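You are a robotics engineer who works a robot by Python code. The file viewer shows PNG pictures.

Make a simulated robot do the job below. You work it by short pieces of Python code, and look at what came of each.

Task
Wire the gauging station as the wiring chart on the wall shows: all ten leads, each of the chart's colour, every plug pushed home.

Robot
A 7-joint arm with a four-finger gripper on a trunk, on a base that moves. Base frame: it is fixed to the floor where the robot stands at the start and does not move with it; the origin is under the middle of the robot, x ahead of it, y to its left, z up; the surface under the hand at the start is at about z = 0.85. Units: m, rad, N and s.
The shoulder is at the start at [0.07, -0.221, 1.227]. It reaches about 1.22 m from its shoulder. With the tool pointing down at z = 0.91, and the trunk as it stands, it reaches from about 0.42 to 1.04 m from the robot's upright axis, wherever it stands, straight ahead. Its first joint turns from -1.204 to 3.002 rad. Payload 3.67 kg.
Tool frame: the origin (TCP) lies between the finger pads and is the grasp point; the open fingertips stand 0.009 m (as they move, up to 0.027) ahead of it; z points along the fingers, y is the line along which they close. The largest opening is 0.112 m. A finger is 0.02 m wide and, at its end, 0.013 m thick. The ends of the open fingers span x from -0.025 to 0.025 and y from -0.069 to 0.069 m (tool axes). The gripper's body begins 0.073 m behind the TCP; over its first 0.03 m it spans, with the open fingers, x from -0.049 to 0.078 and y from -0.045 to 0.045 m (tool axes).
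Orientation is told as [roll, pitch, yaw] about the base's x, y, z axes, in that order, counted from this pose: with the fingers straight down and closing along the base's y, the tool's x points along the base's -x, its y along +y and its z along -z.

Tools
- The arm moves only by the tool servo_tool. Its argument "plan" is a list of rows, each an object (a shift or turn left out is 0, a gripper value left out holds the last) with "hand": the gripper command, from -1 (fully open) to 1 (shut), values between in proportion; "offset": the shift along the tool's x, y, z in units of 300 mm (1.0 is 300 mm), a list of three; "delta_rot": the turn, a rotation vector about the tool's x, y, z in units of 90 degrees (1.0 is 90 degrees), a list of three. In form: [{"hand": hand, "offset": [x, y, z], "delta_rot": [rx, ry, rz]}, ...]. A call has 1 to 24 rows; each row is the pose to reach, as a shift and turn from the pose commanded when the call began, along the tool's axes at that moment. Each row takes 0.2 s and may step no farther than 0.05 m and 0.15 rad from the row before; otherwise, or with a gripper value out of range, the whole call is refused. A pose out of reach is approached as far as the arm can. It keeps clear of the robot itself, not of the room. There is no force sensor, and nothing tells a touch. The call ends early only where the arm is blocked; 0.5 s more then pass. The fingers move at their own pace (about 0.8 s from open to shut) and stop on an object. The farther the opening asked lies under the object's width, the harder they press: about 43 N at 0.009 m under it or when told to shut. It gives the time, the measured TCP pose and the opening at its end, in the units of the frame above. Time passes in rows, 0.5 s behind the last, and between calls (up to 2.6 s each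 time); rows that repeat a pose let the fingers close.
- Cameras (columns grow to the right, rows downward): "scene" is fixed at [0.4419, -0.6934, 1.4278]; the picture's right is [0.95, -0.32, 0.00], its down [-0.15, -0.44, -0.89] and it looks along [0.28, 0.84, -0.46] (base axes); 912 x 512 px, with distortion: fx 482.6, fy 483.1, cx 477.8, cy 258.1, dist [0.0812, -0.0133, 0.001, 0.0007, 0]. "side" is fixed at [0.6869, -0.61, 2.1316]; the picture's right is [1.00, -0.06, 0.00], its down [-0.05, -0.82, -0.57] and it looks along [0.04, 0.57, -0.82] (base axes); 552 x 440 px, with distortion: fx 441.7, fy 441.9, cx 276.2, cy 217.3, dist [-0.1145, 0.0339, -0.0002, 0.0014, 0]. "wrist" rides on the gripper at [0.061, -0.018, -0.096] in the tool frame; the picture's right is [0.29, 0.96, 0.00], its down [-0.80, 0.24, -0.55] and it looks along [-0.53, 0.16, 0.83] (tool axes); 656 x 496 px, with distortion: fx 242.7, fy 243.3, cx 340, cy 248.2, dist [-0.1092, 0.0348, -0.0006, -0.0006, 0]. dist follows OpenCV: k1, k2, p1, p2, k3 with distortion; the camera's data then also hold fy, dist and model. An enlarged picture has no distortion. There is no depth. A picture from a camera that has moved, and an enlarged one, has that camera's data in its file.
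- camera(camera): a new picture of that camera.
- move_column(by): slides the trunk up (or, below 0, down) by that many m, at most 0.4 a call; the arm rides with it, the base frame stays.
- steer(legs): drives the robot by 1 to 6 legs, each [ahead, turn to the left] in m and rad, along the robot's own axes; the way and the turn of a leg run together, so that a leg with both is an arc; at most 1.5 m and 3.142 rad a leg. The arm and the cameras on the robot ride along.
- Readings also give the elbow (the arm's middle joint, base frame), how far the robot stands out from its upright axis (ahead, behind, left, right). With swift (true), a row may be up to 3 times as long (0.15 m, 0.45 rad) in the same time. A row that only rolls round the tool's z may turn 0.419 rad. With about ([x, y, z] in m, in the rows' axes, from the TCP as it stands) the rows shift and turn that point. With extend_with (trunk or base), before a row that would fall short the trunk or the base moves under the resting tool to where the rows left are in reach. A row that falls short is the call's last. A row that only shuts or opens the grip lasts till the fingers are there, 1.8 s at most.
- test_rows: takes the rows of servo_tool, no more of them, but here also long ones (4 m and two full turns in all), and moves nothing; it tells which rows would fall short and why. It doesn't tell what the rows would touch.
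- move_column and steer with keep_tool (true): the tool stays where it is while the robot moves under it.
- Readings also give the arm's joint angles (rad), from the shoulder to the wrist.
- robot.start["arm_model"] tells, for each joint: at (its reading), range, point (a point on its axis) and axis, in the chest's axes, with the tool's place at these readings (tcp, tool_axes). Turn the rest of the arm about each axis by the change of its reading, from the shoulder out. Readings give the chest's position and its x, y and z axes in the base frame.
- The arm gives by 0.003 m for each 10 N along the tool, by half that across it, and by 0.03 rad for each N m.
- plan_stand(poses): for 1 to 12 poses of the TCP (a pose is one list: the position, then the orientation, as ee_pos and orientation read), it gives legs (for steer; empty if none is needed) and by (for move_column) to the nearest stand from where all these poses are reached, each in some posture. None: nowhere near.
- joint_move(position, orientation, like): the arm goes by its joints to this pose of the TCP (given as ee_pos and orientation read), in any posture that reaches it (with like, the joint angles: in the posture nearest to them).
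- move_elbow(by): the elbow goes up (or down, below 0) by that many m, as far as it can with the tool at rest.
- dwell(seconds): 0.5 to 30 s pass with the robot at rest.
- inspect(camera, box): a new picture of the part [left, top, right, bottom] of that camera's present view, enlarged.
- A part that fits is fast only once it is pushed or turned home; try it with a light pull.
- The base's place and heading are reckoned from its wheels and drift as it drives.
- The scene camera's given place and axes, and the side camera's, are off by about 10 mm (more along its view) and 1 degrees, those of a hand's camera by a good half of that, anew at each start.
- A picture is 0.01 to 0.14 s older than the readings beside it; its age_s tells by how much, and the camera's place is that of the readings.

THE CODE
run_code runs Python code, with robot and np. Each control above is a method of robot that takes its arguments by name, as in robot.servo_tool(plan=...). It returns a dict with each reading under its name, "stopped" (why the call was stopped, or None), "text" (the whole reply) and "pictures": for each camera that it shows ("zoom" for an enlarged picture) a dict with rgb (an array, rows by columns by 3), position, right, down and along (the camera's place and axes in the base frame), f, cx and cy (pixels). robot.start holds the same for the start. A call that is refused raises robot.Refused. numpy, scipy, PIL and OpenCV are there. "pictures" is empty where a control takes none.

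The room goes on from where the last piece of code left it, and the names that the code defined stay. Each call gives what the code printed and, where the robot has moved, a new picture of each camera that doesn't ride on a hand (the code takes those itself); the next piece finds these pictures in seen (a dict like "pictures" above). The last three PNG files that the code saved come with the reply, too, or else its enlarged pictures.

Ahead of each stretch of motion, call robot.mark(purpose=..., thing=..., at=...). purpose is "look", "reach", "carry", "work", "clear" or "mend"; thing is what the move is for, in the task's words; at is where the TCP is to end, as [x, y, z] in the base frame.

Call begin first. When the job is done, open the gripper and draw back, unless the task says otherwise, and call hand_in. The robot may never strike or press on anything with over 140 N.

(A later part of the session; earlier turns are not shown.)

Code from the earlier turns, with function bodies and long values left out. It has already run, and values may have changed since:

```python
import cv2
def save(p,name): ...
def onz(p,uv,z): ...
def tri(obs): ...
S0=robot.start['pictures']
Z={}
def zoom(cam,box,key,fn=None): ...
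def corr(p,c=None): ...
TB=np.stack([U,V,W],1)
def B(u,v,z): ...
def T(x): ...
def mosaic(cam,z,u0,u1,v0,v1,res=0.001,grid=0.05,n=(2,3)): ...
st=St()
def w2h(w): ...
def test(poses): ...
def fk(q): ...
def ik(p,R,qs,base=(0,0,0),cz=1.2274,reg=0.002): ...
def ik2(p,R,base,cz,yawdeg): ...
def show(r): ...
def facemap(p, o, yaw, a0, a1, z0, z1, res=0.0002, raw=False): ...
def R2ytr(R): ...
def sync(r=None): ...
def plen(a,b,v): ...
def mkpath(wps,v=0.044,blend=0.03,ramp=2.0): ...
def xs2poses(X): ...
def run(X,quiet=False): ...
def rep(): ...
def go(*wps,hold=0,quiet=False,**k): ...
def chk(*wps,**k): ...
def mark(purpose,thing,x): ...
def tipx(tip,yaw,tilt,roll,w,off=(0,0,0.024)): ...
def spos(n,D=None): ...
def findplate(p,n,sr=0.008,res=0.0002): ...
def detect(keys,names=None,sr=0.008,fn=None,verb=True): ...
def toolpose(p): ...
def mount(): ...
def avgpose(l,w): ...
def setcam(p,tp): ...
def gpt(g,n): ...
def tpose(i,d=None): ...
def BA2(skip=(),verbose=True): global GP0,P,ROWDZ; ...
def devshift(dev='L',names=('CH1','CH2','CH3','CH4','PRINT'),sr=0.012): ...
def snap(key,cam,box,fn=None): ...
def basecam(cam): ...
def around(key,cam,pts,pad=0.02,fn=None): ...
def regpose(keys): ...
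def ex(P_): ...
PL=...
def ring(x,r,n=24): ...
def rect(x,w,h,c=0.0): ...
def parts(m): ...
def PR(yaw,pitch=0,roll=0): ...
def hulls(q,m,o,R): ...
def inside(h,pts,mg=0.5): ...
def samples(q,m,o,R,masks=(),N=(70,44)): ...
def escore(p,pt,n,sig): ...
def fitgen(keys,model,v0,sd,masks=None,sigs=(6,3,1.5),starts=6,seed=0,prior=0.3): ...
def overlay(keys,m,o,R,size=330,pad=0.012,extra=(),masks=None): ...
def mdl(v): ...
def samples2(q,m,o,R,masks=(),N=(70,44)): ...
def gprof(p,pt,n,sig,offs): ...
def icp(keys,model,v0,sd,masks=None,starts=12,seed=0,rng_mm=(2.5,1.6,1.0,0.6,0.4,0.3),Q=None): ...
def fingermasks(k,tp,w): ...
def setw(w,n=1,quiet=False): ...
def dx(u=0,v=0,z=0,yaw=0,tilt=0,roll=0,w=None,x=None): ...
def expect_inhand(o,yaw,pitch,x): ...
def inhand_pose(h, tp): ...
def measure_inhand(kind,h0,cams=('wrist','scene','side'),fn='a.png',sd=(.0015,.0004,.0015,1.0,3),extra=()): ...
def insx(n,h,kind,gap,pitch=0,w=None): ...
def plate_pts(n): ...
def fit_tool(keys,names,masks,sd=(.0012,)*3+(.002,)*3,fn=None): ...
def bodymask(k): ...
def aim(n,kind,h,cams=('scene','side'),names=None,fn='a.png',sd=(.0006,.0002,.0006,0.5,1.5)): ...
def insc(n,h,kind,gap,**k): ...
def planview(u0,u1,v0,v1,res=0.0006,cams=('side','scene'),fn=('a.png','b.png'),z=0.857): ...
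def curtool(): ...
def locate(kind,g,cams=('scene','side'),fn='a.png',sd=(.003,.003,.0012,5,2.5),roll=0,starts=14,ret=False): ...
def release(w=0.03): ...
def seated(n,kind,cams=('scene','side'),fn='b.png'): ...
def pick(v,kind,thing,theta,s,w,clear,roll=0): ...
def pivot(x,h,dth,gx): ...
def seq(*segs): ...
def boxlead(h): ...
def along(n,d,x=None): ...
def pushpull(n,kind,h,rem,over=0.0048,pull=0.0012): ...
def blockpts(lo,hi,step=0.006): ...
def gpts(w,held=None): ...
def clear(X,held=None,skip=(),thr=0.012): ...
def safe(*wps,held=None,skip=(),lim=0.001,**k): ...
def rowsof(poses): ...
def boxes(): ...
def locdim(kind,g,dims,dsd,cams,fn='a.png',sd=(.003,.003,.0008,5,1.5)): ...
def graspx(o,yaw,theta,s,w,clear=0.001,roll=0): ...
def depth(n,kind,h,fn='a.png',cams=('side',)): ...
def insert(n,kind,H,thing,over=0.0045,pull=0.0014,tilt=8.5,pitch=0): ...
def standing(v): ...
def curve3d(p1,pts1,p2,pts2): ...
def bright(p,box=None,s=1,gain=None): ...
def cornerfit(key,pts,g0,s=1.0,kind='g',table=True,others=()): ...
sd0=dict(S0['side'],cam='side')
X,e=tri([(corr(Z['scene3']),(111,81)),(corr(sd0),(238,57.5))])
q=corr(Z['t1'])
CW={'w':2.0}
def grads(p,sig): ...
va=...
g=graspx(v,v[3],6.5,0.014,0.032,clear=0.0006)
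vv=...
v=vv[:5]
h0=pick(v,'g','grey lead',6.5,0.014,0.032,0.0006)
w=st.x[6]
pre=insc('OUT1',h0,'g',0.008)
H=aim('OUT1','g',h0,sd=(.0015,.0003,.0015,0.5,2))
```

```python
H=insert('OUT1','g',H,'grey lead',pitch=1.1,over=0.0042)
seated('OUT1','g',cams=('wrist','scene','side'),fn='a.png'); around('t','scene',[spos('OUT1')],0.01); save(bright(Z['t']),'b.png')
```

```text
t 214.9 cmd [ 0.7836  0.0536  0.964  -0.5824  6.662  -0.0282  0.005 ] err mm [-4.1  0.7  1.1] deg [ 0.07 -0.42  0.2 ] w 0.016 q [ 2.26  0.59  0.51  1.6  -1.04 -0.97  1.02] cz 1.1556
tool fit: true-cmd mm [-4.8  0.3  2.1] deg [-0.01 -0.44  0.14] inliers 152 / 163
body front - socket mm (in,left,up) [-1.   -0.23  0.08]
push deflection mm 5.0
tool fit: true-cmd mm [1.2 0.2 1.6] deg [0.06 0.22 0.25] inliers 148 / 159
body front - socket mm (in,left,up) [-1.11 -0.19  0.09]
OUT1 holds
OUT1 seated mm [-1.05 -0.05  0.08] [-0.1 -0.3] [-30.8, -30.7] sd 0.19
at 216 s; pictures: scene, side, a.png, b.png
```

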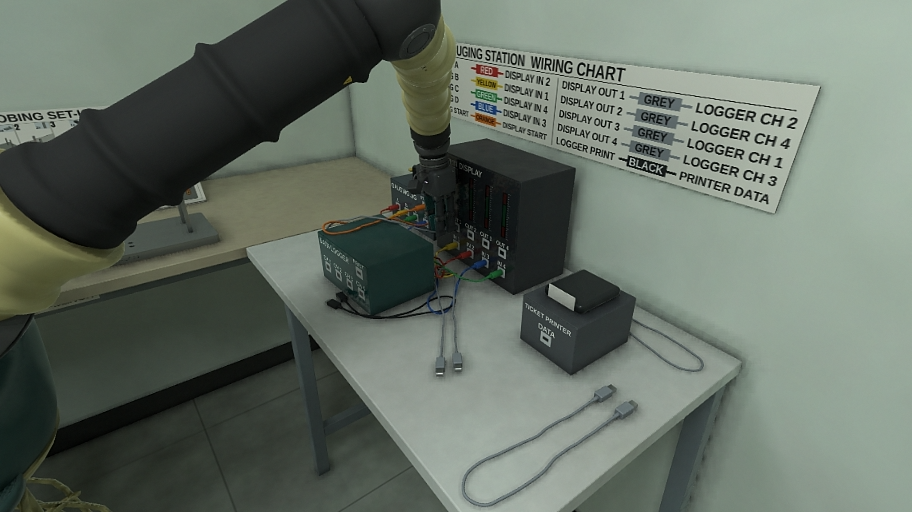

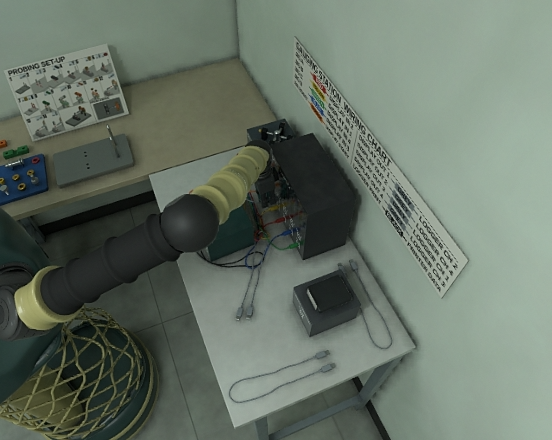

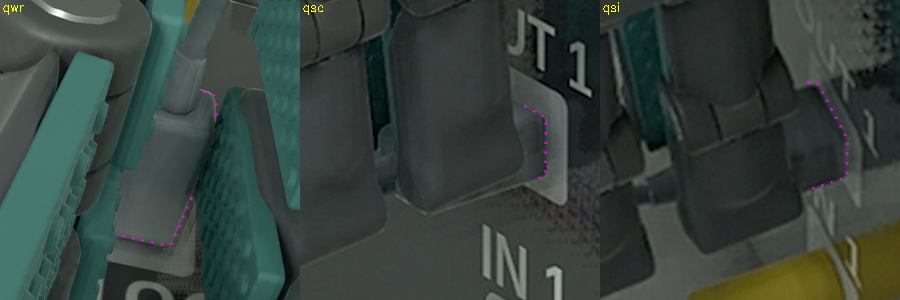

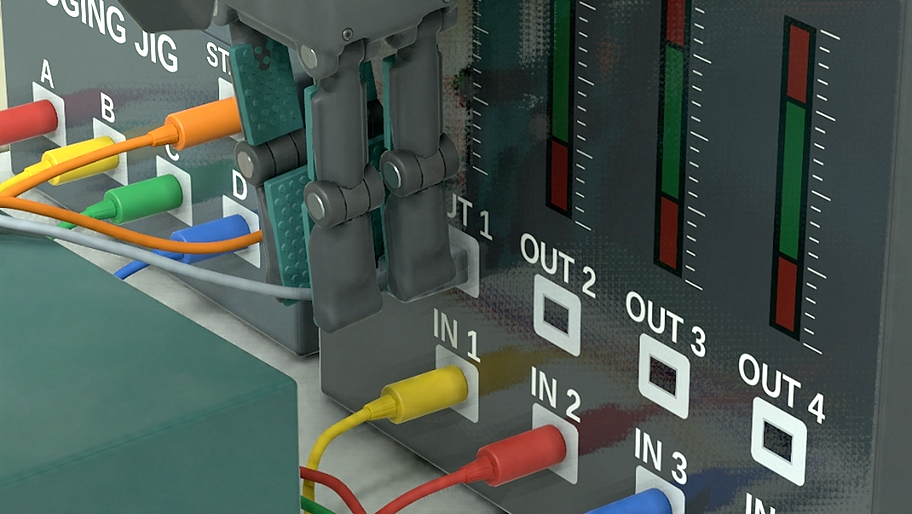

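```python
planview(0.42,0.85,-0.42,0.08,0.0007,cams=('side',))
zoom('scene',[410,330,500,390],'t'); save(bright(Z['t']),'b.png')
```

```text
at 216 s; pictures: a.png, b.png
```

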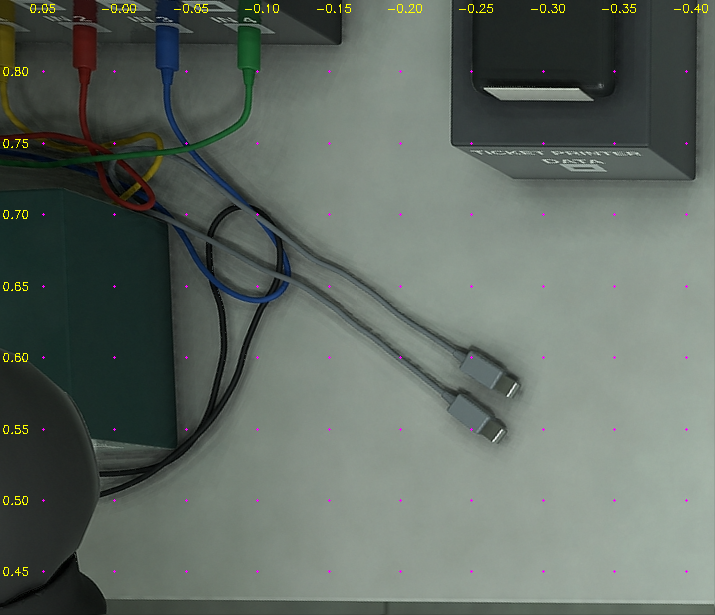

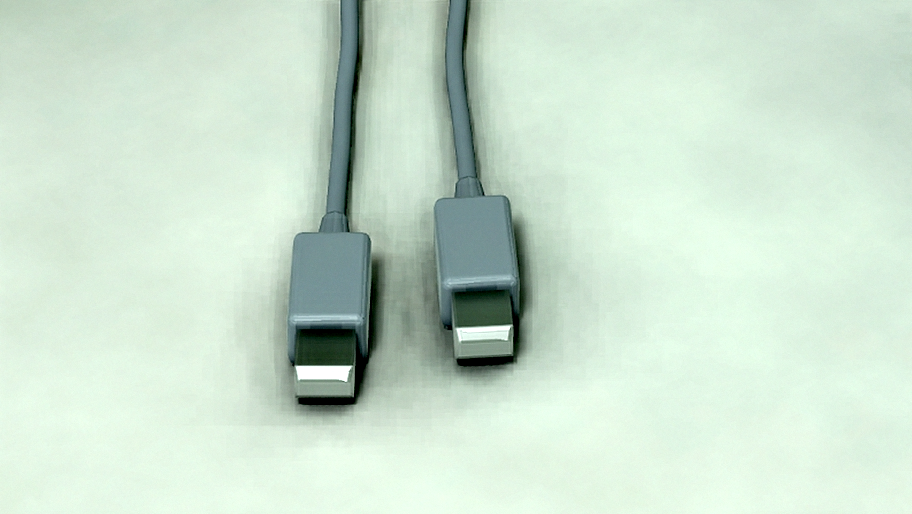

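```python
v=locate('g',[0.583,-0.272,0.8571,-120,0],sd=(.003,.003,.0005,4,1),fn='c.png')
g=graspx(v,v[3],6.5,0.014,0.024,clear=0.0006)
mark('clear','grey lead',dx(z=0.04,u=-0.015)); release(0.028)
mark('reach','grey lead',g)
safe(dx(z=0.04,u=-0.018),np.r_[0.725,-0.09,1.01,-35,6.5,0,0.026],dx(x=g,z=0.07,yaw=8),dx(x=g,z=0.028),skip=('OUT1',))
v=locate('g',v,cams=('wrist',),sd=(.0015,.0015,.0003,1.5,0.5),starts=8); print(st.off,st.last['elbow'])
seated('OUT1','g');
```

```text
plug [   0.5835   -0.2704    0.8575 -123.1324   -0.4288] [-73.0, -72.9, -72.9, -72.2, -72.2] sd [0.16 0.23 0.28] [0.3 0.6]
clear {'box/D': (6.7, 0)} | every row is in reach
t 221.2 cmd [   0.6063   -0.2355    0.9091 -123.1324    6.5       0.        0.024 ] err mm [-1.7  0.9  0.3] deg [-0.01  0.09 -0.06] w 0.0241 q [ 2.64  0.48 -0.3   2.06 -0.65 -0.59  2.65] cz 1.1549
plug [   0.5843   -0.2713    0.8575 -123.2831   -0.4434] [-25.1, -25.0, -25.0, -25.0, -25.0] sd [0.16 0.29 0.29] [0.6 0.5]
[-0.0011  0.0006  0.0003] [0.4546, -0.1597, 1.5388]
OUT1 seated mm [-1.02 -0.22 -0.29] [0.3 0.5] [-47.1, -47.0] sd 0.17
at 221 s; pictures: scene, side, c.png, a.png, b.png
```

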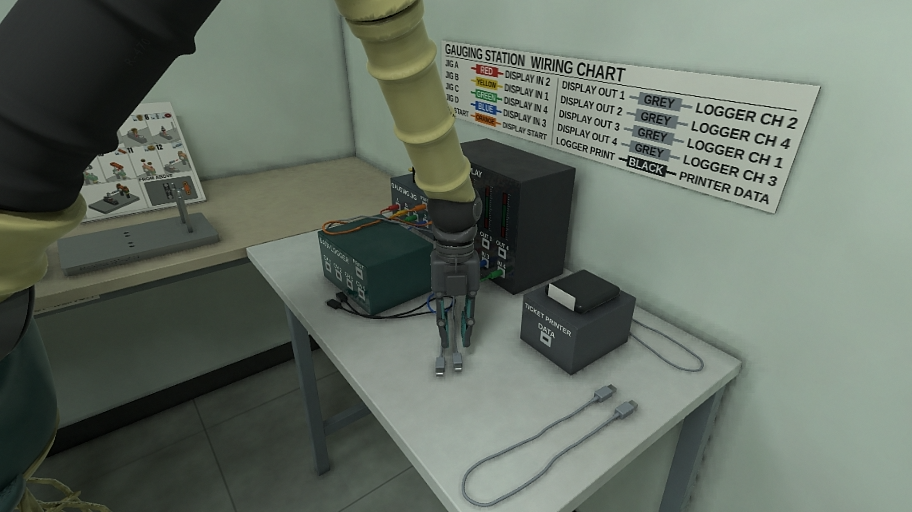

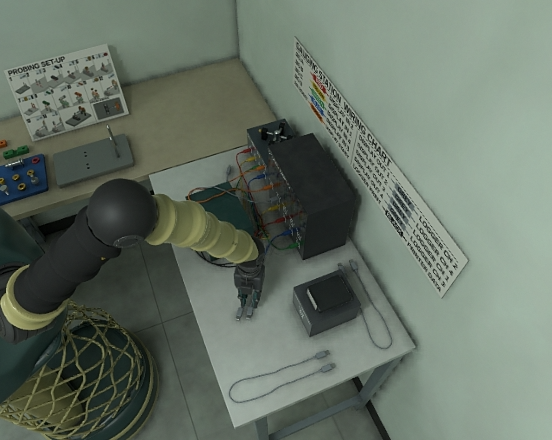

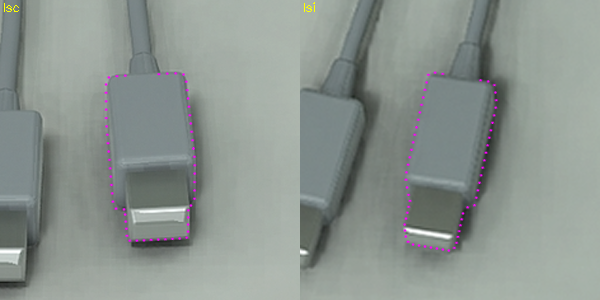

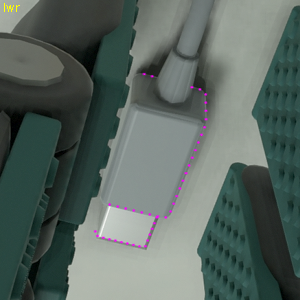

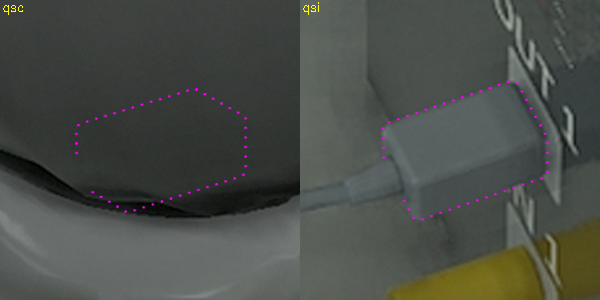

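```python
f_=np.radians(v[3]); v[:2]+=0.001*np.array([-np.sin(f_),np.cos(f_)])
h0=pick(v,'g','grey lead',6.5,0.014,0.024,0.0006); w=st.x[6]
st.off=np.array([-0.0005,0.0003,0.001]); st.doff=np.zeros(3)
pre=insc('OUT2',h0,'g',0.008); mark('carry','grey lead',pre)
safe(dx(z=0.06,u=0.02,v=0.01,yaw=12),np.r_[0.71,-0.14,1.0,-55,6.5,0,w],np.r_[0.745,-0.04,1.02,-12,6.5,0,w],dx(x=pre,u=-0.004,z=0.03),pre,held=('g',h0),blend=0.03)
H=aim('OUT2','g',h0,sd=(.0015,.0003,.0015,0.5,2)); print(boxlead(H)); zoom('scene',[400,200,560,400],'t','b.png');
```

```text
t 222.4 cmd [   0.6091   -0.2376    0.8808 -123.2831    6.5       0.        0.024 ] err mm [-2.2  1.2  0.1] deg [ 0.14  0.09 -0.06] w 0.0241 q [ 2.56  0.46 -0.32  2.05 -0.59 -0.52  2.6 ] cz 1.1549
closed on 0.016
clear {'plug/D': (7.5, 18)} | every row is in reach
t 227.4 cmd [ 0.7593 -0.0021  0.9633 -0.4504  6.9434  0.      0.005 ] err mm [-1.2  2.6 -0.9] deg [-0.06  0.05  0.11] w 0.016 q [ 2.38  0.61  0.35  1.71 -1.   -0.86  0.98] cz 1.158
tool fit: true-cmd mm [-0.6  1.6 -0.3] deg [-0.01  0.    0.13] inliers 134 / 155
in hand [-38.7  -0.1  27.4] [-0.1  6.2] was [-38.7   0.   28.1] [0.  6.9] [-63.9, -63.1, -62.9] | tip-socket mm (in,left,up) [-8.2  1.2 -0.5] axis deg (left,up) [-0.1  0.8]
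-0.0016921964872684322
at 227 s; pictures: scene, side, a.png, b.png
```

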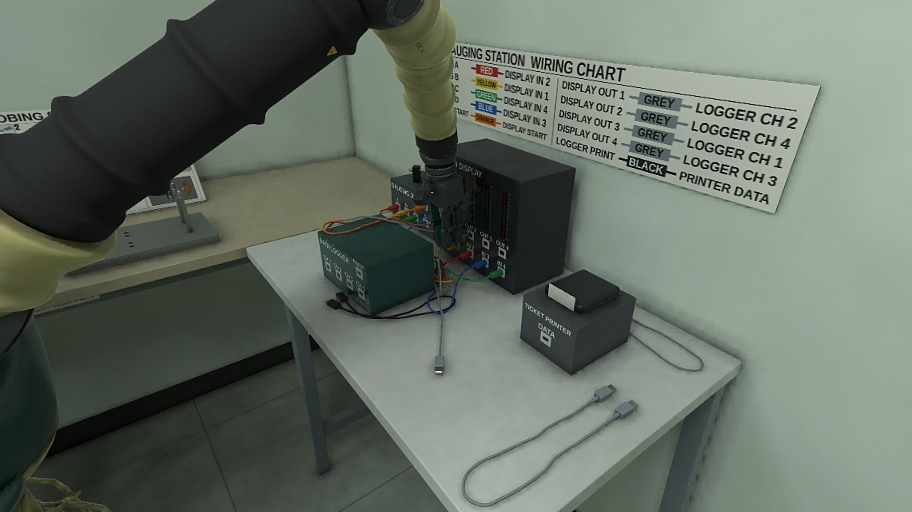

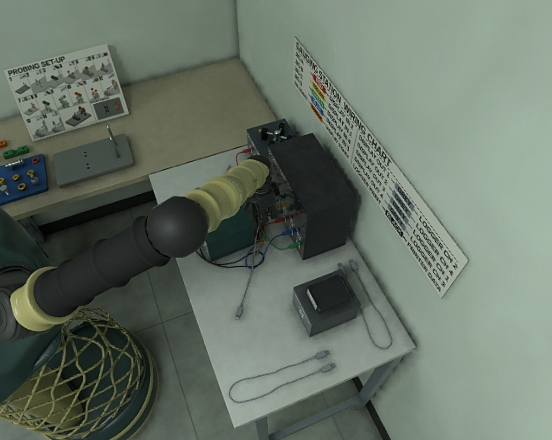

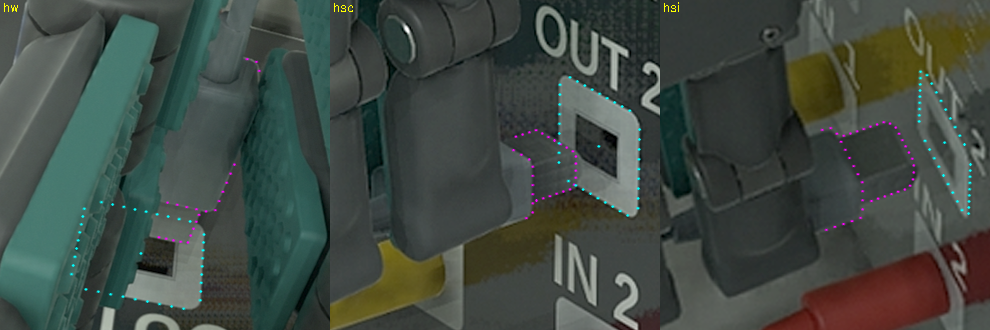

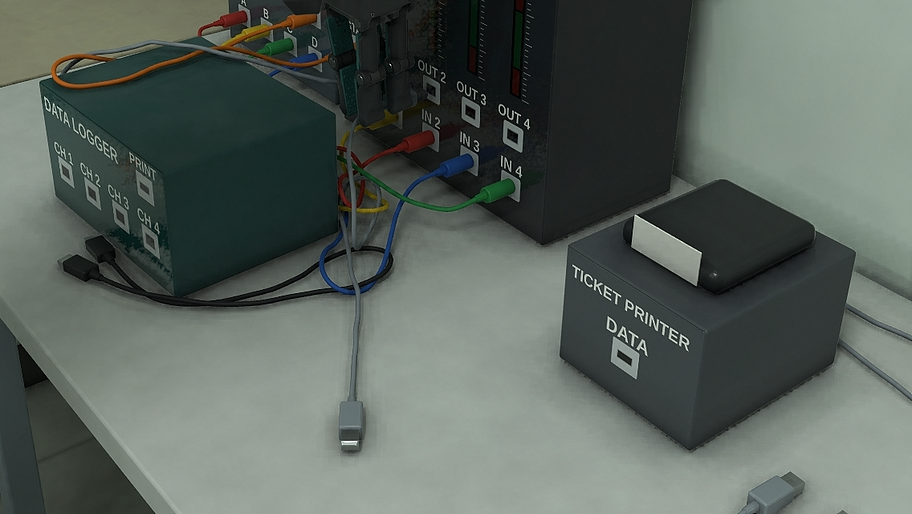

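```python
H=insert('OUT2','g',H,'grey lead',pitch=0.6,over=0.0048)
v4n,i1=locate('g',[0.923,-0.233,0.8571,90,0],cams=('side',),sd=(.003,.003,.0003,4,0.5),fn=None,ret=True)
v4f,i2=locate('g',[0.964,-0.235,0.8571,90,0],cams=('side',),sd=(.003,.003,.0003,4,0.5),fn=None,ret=True)
save(np.hstack([i1,i2]),'a.png'); save(mosaic('side',0.857,0.68,1.05,-0.6,-0.1,0.0006,n=(2,2)),'b.png')
zoom('scene',[430,30,830,230],'t'); 
X,e=tri([(corr(Z['t']),(887,164)),(corr(sd0),(468,260))]); print('chart corner',T(X),e)
```

```text
t 228.9 cmd [ 0.7846 -0.0036  0.9639 -0.312   6.7906 -0.1328  0.005 ] err mm [-4.8  2.1 -0.3] deg [ 0.1  -0.83 -0.1 ] w 0.016 q [ 2.34  0.61  0.38  1.64 -0.98 -0.91  0.93] cz 1.1569
tool fit: true-cmd mm [-5.8  1.4  0.7] deg [ 0.01 -0.81 -0.06] inliers 143 / 164
body front - socket mm (in,left,up) [-0.73 -0.33  0.37]
push deflection mm 5.2
tool fit: true-cmd mm [0.8 1.1 0.2] deg [ 0.11 -0.19  0.09] inliers 141 / 162
body front - socket mm (in,left,up) [-0.48 -0.39  0.32]
OUT2 holds
plug [ 0.9228 -0.2292  0.8571 85.8665 -0.008 ] [-39.4, -39.4, -39.4, -39.4, -39.4] sd [0.18 0.2  0.3 ] [0.4 0.5]
plug [ 0.9646 -0.232   0.8571 86.1525 -0.0201] [-43.7, -43.7, -43.6, -43.6, -43.5] sd [0.18 0.2  0.3 ] [0.4 0.4]
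chart corner [ 1.0126 -0.5314  1.3162] [array([-1.2, -0.2]), array([0.2, 0.2])]
at 230 s; pictures: scene, side, a.png, b.png
```

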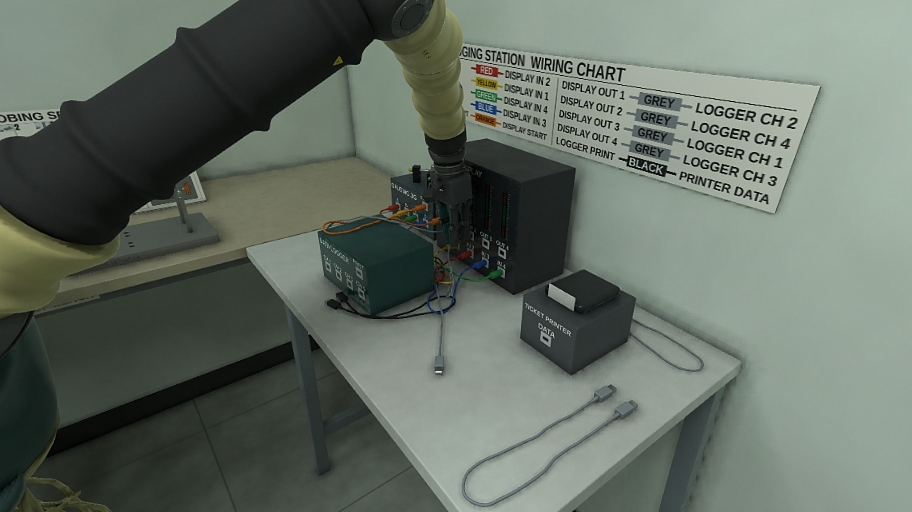

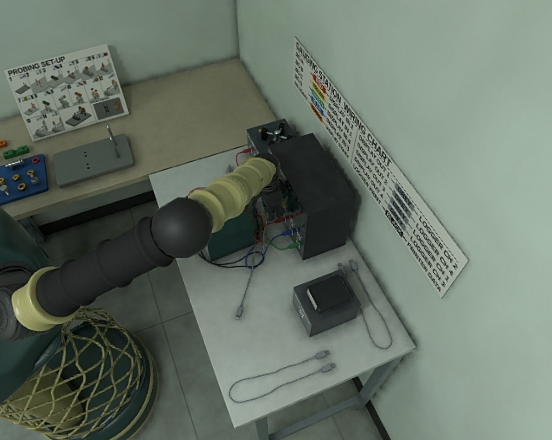

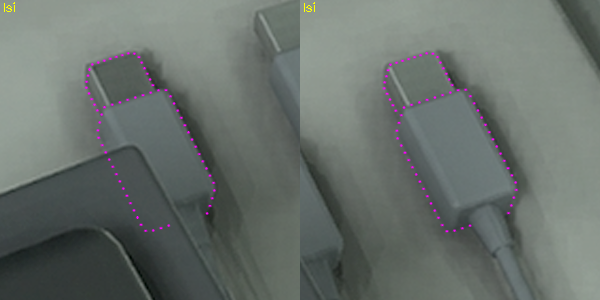

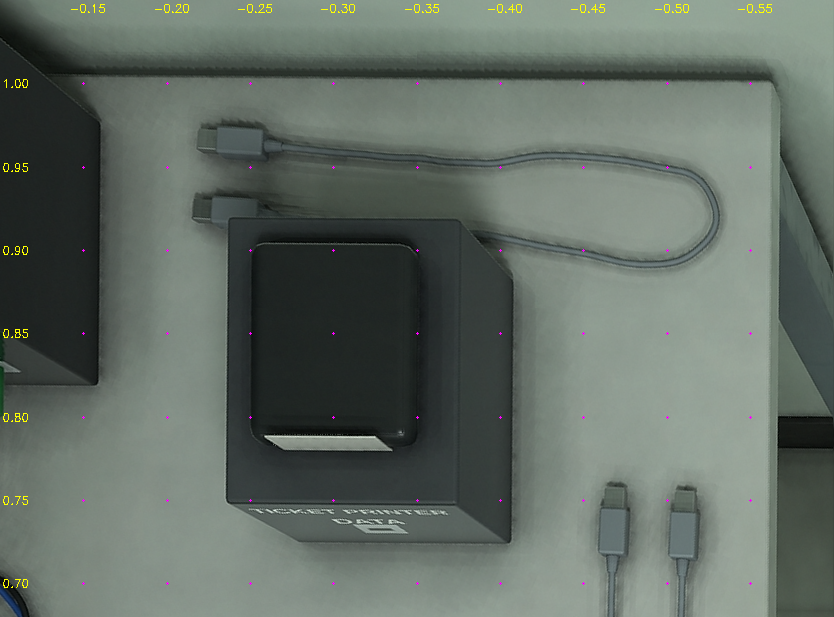

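```python
X,e=tri([(corr(Z['scene2']),(642,90)),(corr(Z['side2']),(362,234))]); print('printer top front right',T(X),e)
_boxes2=boxes
def boxes():
    o=_boxes2(); o['P']=(B(0.8045,-0.342,0.908),TB,np.array([0.0795,0.066,0.057])); o['Ptop']=(B(0.812,-0.342,0.98),TB,np.array([0.058,0.052,0.02])); o['wall']=(B(1.114,0,1.5),TB,np.array([0.1,2,1.5])); return o
v=v4n.copy(); v[0]+=0.0005
g=graspx(v,v[3],6.5,0.014,0.026,clear=0.0022,roll=7); print(g, clear([dx(x=g,z=0.001)]) if False else '')
x0=st.x.copy(); st.x=dx(x=g,z=0.02); print('at grasp',clear([g])); st.x=x0
```

```text
printer top front right [ 0.7204 -0.4094  0.9592] [array([3. , 1.3]), array([-1.3, -1.1])]
[ 0.9235 -0.271   0.8827 85.8665  6.5     7.      0.026 ] 
at grasp {'body/P': (2.7, 0), 'fing/P': (5.3, 0)}
at 230 s; pictures: none, as the robot has not moved
```

```python
vv=v4n.copy(); vv[0]+=0.0028; vv[3]=90.5
g=graspx(vv,vv[3],6.5,0.014,0.029,clear=0.0013,roll=2.5)
x0=st.x.copy(); st.x=dx(x=g,z=0.02); print('at grasp',clear([g])); st.x=x0
mark('clear','grey lead',dx(z=0.04,u=-0.015)); release(0.028)
mark('reach','grey lead',g)
safe(dx(z=0.04,u=-0.02),np.r_[0.745,-0.12,1.03,20,6.5,0,0.029],np.r_[0.78,-0.26,1.06,60,6.5,1,0.029],dx(x=g,z=0.16,u=-0.002),dx(x=g,z=0.03),skip=('OUT2',),blend=0.035)
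v=locate('g',v4n,cams=('wrist',),sd=(.0015,.0015,.0003,1.5,0.5),starts=8); print(st.off,st.last['elbow'])
seated('OUT2','g'); snap('t','wrist',[130,0,560,340],'c.png');
```

```text
at grasp {'body/P': (3.4, 0), 'fing/P': (8.4, 0)}
clear {'box/D': (5.7, 0), 'fing/Ptop': (11.5, 13), 'fing/P': (7.9, 16)} | every row is in reach
t 234.5 cmd [ 0.9271 -0.2708  0.9118 90.5     6.5     2.5     0.029 ] err mm [-1.1 -0.1 -1.8] deg [ 0.18  0.1  -0.05] w 0.028 q [ 2.04  0.93  0.58  1.06 -0.87 -1.23 -1.3 ] cz 1.1553
plug [ 0.9243 -0.229   0.8571 85.0601 -0.0133] [-33.6, -33.6, -33.6, -33.6, -33.6] sd [0.16 0.27 0.29] [0.5 0.5]
[-0.0004  0.0002 -0.0011] [0.5982, -0.2276, 1.2764]
OUT2 seated mm [-0.5  -0.07  0.  ] [0.3 0.5] [-77.6, -77.5] sd 0.15
at 235 s; pictures: scene, side, a.png, b.png, c.png
```

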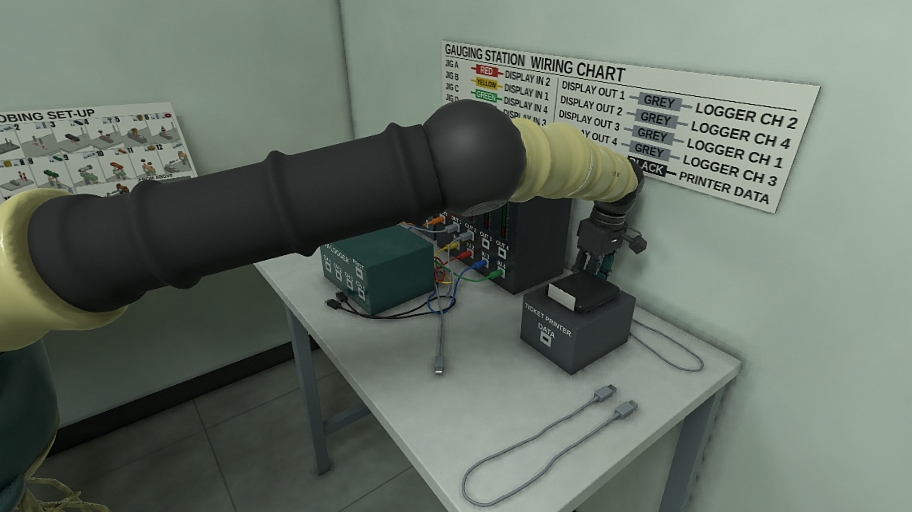

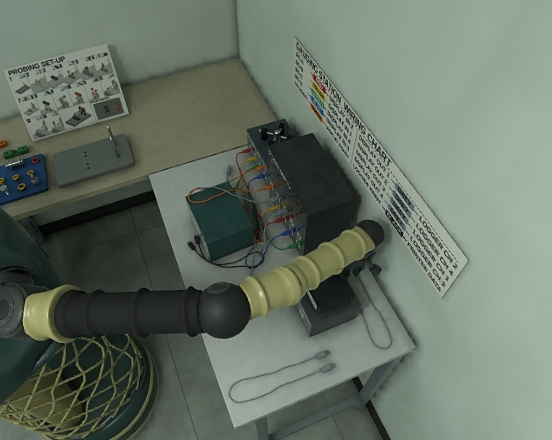

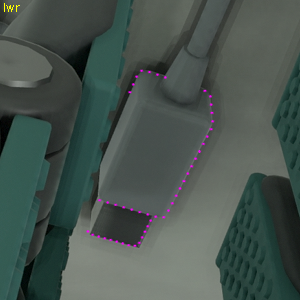

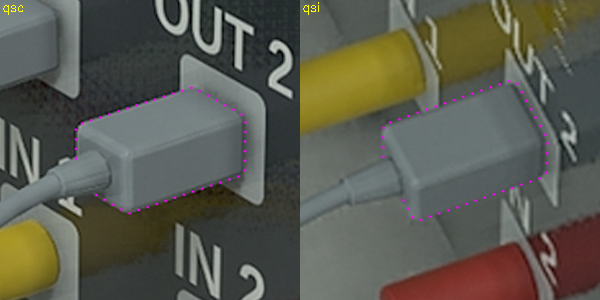

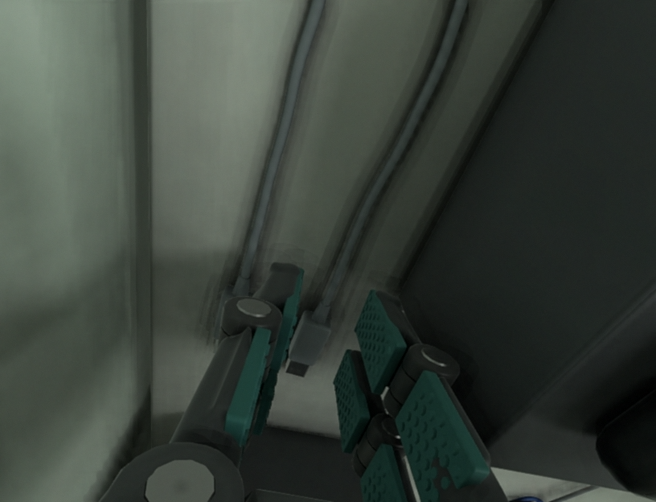

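```python
import inspect as _I
print(st.x, st.off, v, g)
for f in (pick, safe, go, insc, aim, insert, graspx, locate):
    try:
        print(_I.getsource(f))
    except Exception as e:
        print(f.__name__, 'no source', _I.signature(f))
snap('scene'); snap('side'); snap('wrist')
```

```text
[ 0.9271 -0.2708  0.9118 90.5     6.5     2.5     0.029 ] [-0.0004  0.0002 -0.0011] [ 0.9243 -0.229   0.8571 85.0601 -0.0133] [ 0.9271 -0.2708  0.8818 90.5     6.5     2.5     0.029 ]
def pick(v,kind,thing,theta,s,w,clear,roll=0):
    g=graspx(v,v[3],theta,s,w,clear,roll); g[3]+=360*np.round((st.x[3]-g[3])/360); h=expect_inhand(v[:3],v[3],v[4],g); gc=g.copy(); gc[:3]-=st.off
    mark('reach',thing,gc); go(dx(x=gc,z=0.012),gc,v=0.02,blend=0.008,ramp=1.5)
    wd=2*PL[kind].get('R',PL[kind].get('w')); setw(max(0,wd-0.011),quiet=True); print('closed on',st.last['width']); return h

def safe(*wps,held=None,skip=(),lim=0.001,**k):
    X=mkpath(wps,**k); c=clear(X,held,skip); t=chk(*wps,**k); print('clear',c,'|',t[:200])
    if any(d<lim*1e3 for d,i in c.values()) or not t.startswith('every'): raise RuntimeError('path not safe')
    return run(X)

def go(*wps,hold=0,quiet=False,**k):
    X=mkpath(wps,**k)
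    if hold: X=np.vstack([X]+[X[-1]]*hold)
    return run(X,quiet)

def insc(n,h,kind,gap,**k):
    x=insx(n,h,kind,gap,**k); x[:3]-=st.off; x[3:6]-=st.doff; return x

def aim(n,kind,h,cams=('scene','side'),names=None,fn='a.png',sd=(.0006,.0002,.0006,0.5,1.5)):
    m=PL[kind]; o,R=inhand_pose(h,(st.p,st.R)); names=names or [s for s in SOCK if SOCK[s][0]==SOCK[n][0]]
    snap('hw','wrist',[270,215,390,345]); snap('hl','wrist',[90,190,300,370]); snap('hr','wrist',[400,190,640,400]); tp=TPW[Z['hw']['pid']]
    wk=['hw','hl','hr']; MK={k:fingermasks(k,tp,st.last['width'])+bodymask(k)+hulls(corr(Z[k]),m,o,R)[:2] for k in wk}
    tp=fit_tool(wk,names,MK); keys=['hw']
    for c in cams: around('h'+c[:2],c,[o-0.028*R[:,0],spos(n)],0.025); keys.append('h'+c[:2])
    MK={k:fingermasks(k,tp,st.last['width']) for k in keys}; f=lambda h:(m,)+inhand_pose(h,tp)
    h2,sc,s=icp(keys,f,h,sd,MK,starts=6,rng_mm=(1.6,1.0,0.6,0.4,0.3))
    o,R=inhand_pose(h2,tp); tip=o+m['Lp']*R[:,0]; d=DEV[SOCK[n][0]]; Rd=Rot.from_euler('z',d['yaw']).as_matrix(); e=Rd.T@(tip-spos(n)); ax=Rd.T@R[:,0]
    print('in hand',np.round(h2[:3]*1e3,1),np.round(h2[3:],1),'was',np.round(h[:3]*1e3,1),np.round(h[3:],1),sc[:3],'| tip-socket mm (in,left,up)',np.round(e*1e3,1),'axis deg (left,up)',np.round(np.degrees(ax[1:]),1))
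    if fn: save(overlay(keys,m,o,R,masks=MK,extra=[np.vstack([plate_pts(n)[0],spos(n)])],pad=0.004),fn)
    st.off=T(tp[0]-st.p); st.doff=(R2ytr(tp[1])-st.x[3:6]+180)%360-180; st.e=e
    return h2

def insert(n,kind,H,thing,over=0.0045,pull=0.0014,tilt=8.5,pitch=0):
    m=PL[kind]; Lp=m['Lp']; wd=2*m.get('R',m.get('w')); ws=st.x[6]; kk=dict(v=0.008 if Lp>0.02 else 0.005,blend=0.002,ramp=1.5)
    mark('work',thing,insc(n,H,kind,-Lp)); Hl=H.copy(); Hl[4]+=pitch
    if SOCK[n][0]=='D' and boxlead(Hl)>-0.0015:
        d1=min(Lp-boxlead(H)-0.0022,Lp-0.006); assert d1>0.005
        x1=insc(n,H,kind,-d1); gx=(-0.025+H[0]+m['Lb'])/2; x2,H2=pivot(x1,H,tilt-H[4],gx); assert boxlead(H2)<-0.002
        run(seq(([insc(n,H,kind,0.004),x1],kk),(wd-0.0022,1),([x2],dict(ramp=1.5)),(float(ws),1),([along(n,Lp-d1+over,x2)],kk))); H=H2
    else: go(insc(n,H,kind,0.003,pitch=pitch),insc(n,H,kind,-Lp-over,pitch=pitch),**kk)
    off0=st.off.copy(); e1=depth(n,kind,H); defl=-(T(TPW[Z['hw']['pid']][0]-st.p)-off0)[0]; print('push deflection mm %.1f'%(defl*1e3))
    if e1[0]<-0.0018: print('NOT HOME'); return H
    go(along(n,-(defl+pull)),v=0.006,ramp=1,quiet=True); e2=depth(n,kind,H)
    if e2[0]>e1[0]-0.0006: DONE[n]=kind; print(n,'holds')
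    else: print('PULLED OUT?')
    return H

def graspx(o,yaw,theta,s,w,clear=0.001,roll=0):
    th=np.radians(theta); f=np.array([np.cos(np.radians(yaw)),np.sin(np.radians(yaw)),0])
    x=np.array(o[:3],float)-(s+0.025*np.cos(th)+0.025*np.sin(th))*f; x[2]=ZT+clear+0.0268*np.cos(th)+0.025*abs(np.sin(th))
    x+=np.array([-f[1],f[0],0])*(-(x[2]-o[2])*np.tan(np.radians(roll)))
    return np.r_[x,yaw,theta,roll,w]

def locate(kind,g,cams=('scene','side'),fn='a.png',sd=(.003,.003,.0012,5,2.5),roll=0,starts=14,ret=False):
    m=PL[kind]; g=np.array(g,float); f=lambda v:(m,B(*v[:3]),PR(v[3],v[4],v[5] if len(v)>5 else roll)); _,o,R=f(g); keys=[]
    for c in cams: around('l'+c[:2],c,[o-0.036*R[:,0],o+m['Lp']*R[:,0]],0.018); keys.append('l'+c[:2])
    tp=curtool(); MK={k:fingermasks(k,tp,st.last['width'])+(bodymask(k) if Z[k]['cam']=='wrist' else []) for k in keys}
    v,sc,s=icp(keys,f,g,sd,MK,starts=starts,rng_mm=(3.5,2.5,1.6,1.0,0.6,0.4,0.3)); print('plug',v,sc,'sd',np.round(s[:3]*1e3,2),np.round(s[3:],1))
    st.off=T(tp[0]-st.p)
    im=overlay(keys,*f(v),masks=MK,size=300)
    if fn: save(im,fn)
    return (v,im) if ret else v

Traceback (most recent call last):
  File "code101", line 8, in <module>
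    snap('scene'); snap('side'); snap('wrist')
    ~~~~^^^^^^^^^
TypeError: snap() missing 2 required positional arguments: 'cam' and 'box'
at 235 s; pictures: none, as the robot has not moved
```

```python
from PIL import Image
for c in ('scene','side','wrist'):
    r=robot.camera(camera=c); im=Image.fromarray(r['pictures'][c]['rgb']); im=im.resize((im.width*2,im.height*2),Image.LANCZOS); im.save(c+'_full.png')
```

```text
at 235 s; pictures: scene_full.png, side_full.png, wrist_full.png
```

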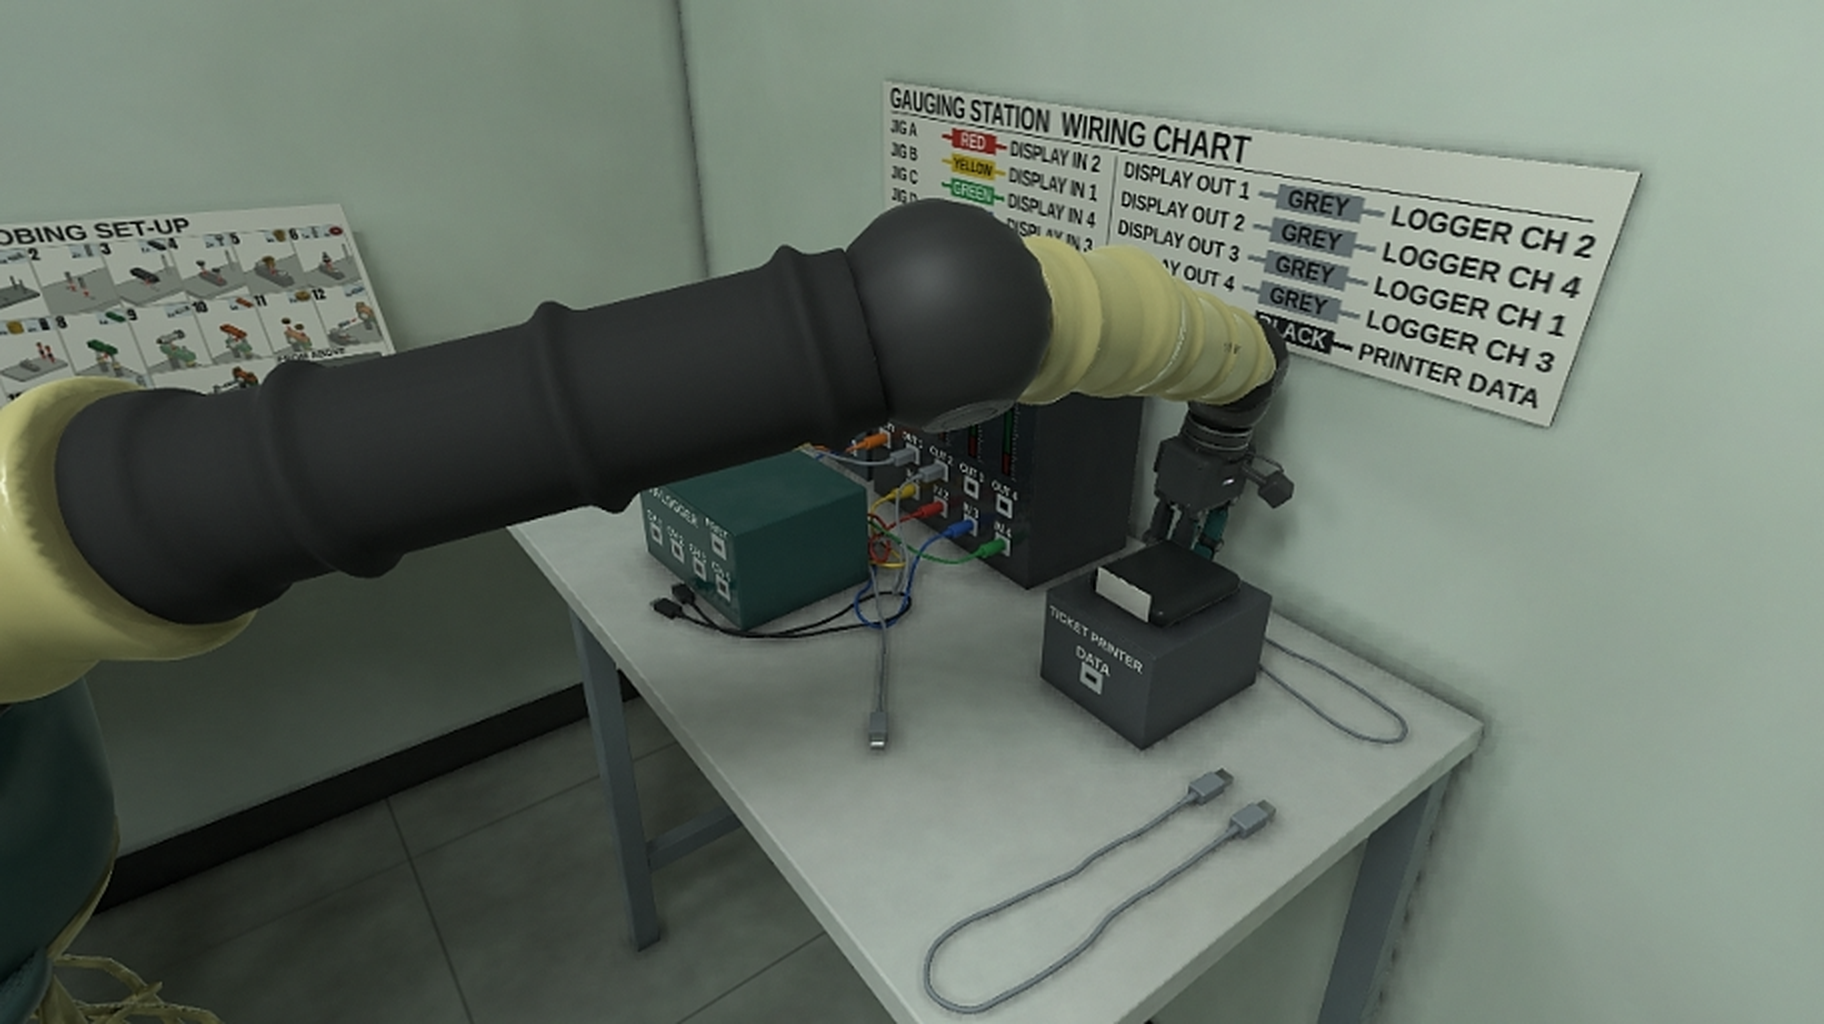

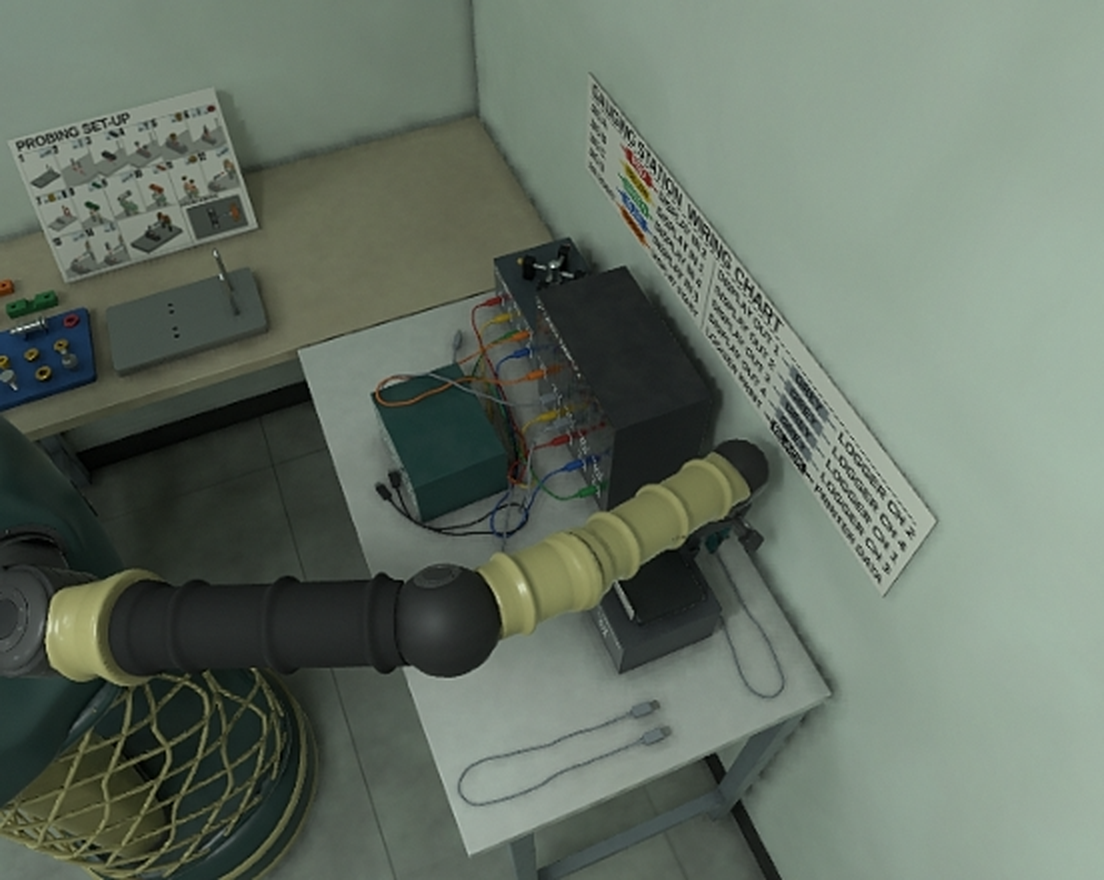

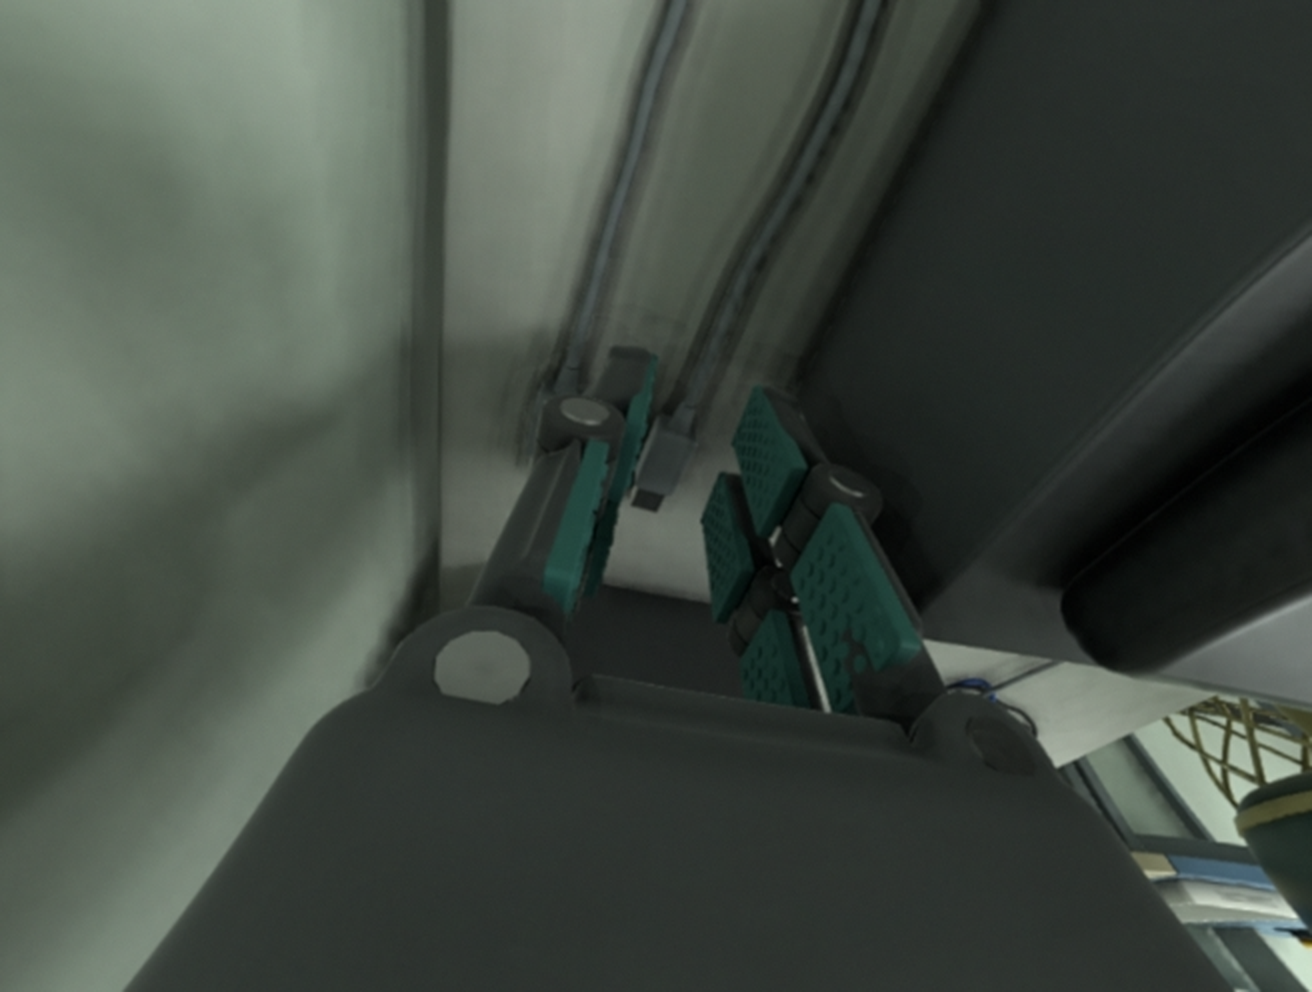

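```python
vv=v.copy(); vv[0]+=0.002; vv[3]=90.5
gg=graspx(vv,vv[3],6.5,0.014,0.029,0.0013,2.5); gc=gg.copy(); gc[:3]-=st.off
print(gg,gc); print(clear(mkpath([gc])))
print(st.last['elbow'],T(st.last['elbow']))
```

```text
[ 0.9278 -0.2706  0.8818 90.5     6.5     2.5     0.029 ] [ 0.9282 -0.2709  0.8829 90.5     6.5     2.5     0.029 ]
{'fing/P': (8.5, 0), 'body/P': (4.3, 1)}
[0.5982, -0.2276, 1.2764] [ 0.4892 -0.4127  1.2764]
at 235 s; pictures: none, as the robot has not moved
```

```python
h0=pick(vv,'g','grey lead',6.5,0.014,0.029,0.0013,roll=2.5); print(h0)
H=measure_inhand('g',h0,cams=('wrist',))
r=robot.camera(camera='wrist'); Image.fromarray(r['pictures']['wrist']['rgb']).resize((1312,992),Image.LANCZOS).save('b.png')
```

```text
t 235.5 cmd [ 0.9282 -0.2709  0.8829 90.5     6.5     2.5     0.029 ] err mm [-0.8  1.8 -0.8] deg [-0.01  0.21  0.17] w 0.028 q [ 2.    0.92  0.58  1.04 -0.86 -1.2  -1.31] cz 1.1553
closed on 0.0165
[-0.0386  0.      0.0292  0.      6.5133]
in hand [-38.2   0.1  29.1] [-0.   6.5] expected [-38.6   0.   29.2] [0.  6.5] [-18.9, -18.9, -18.9, -18.9, -18.9] sd [0.73 0.24 0.9 ] [0.6 1.1]
at 236 s; pictures: scene, side, a.png, b.png
```

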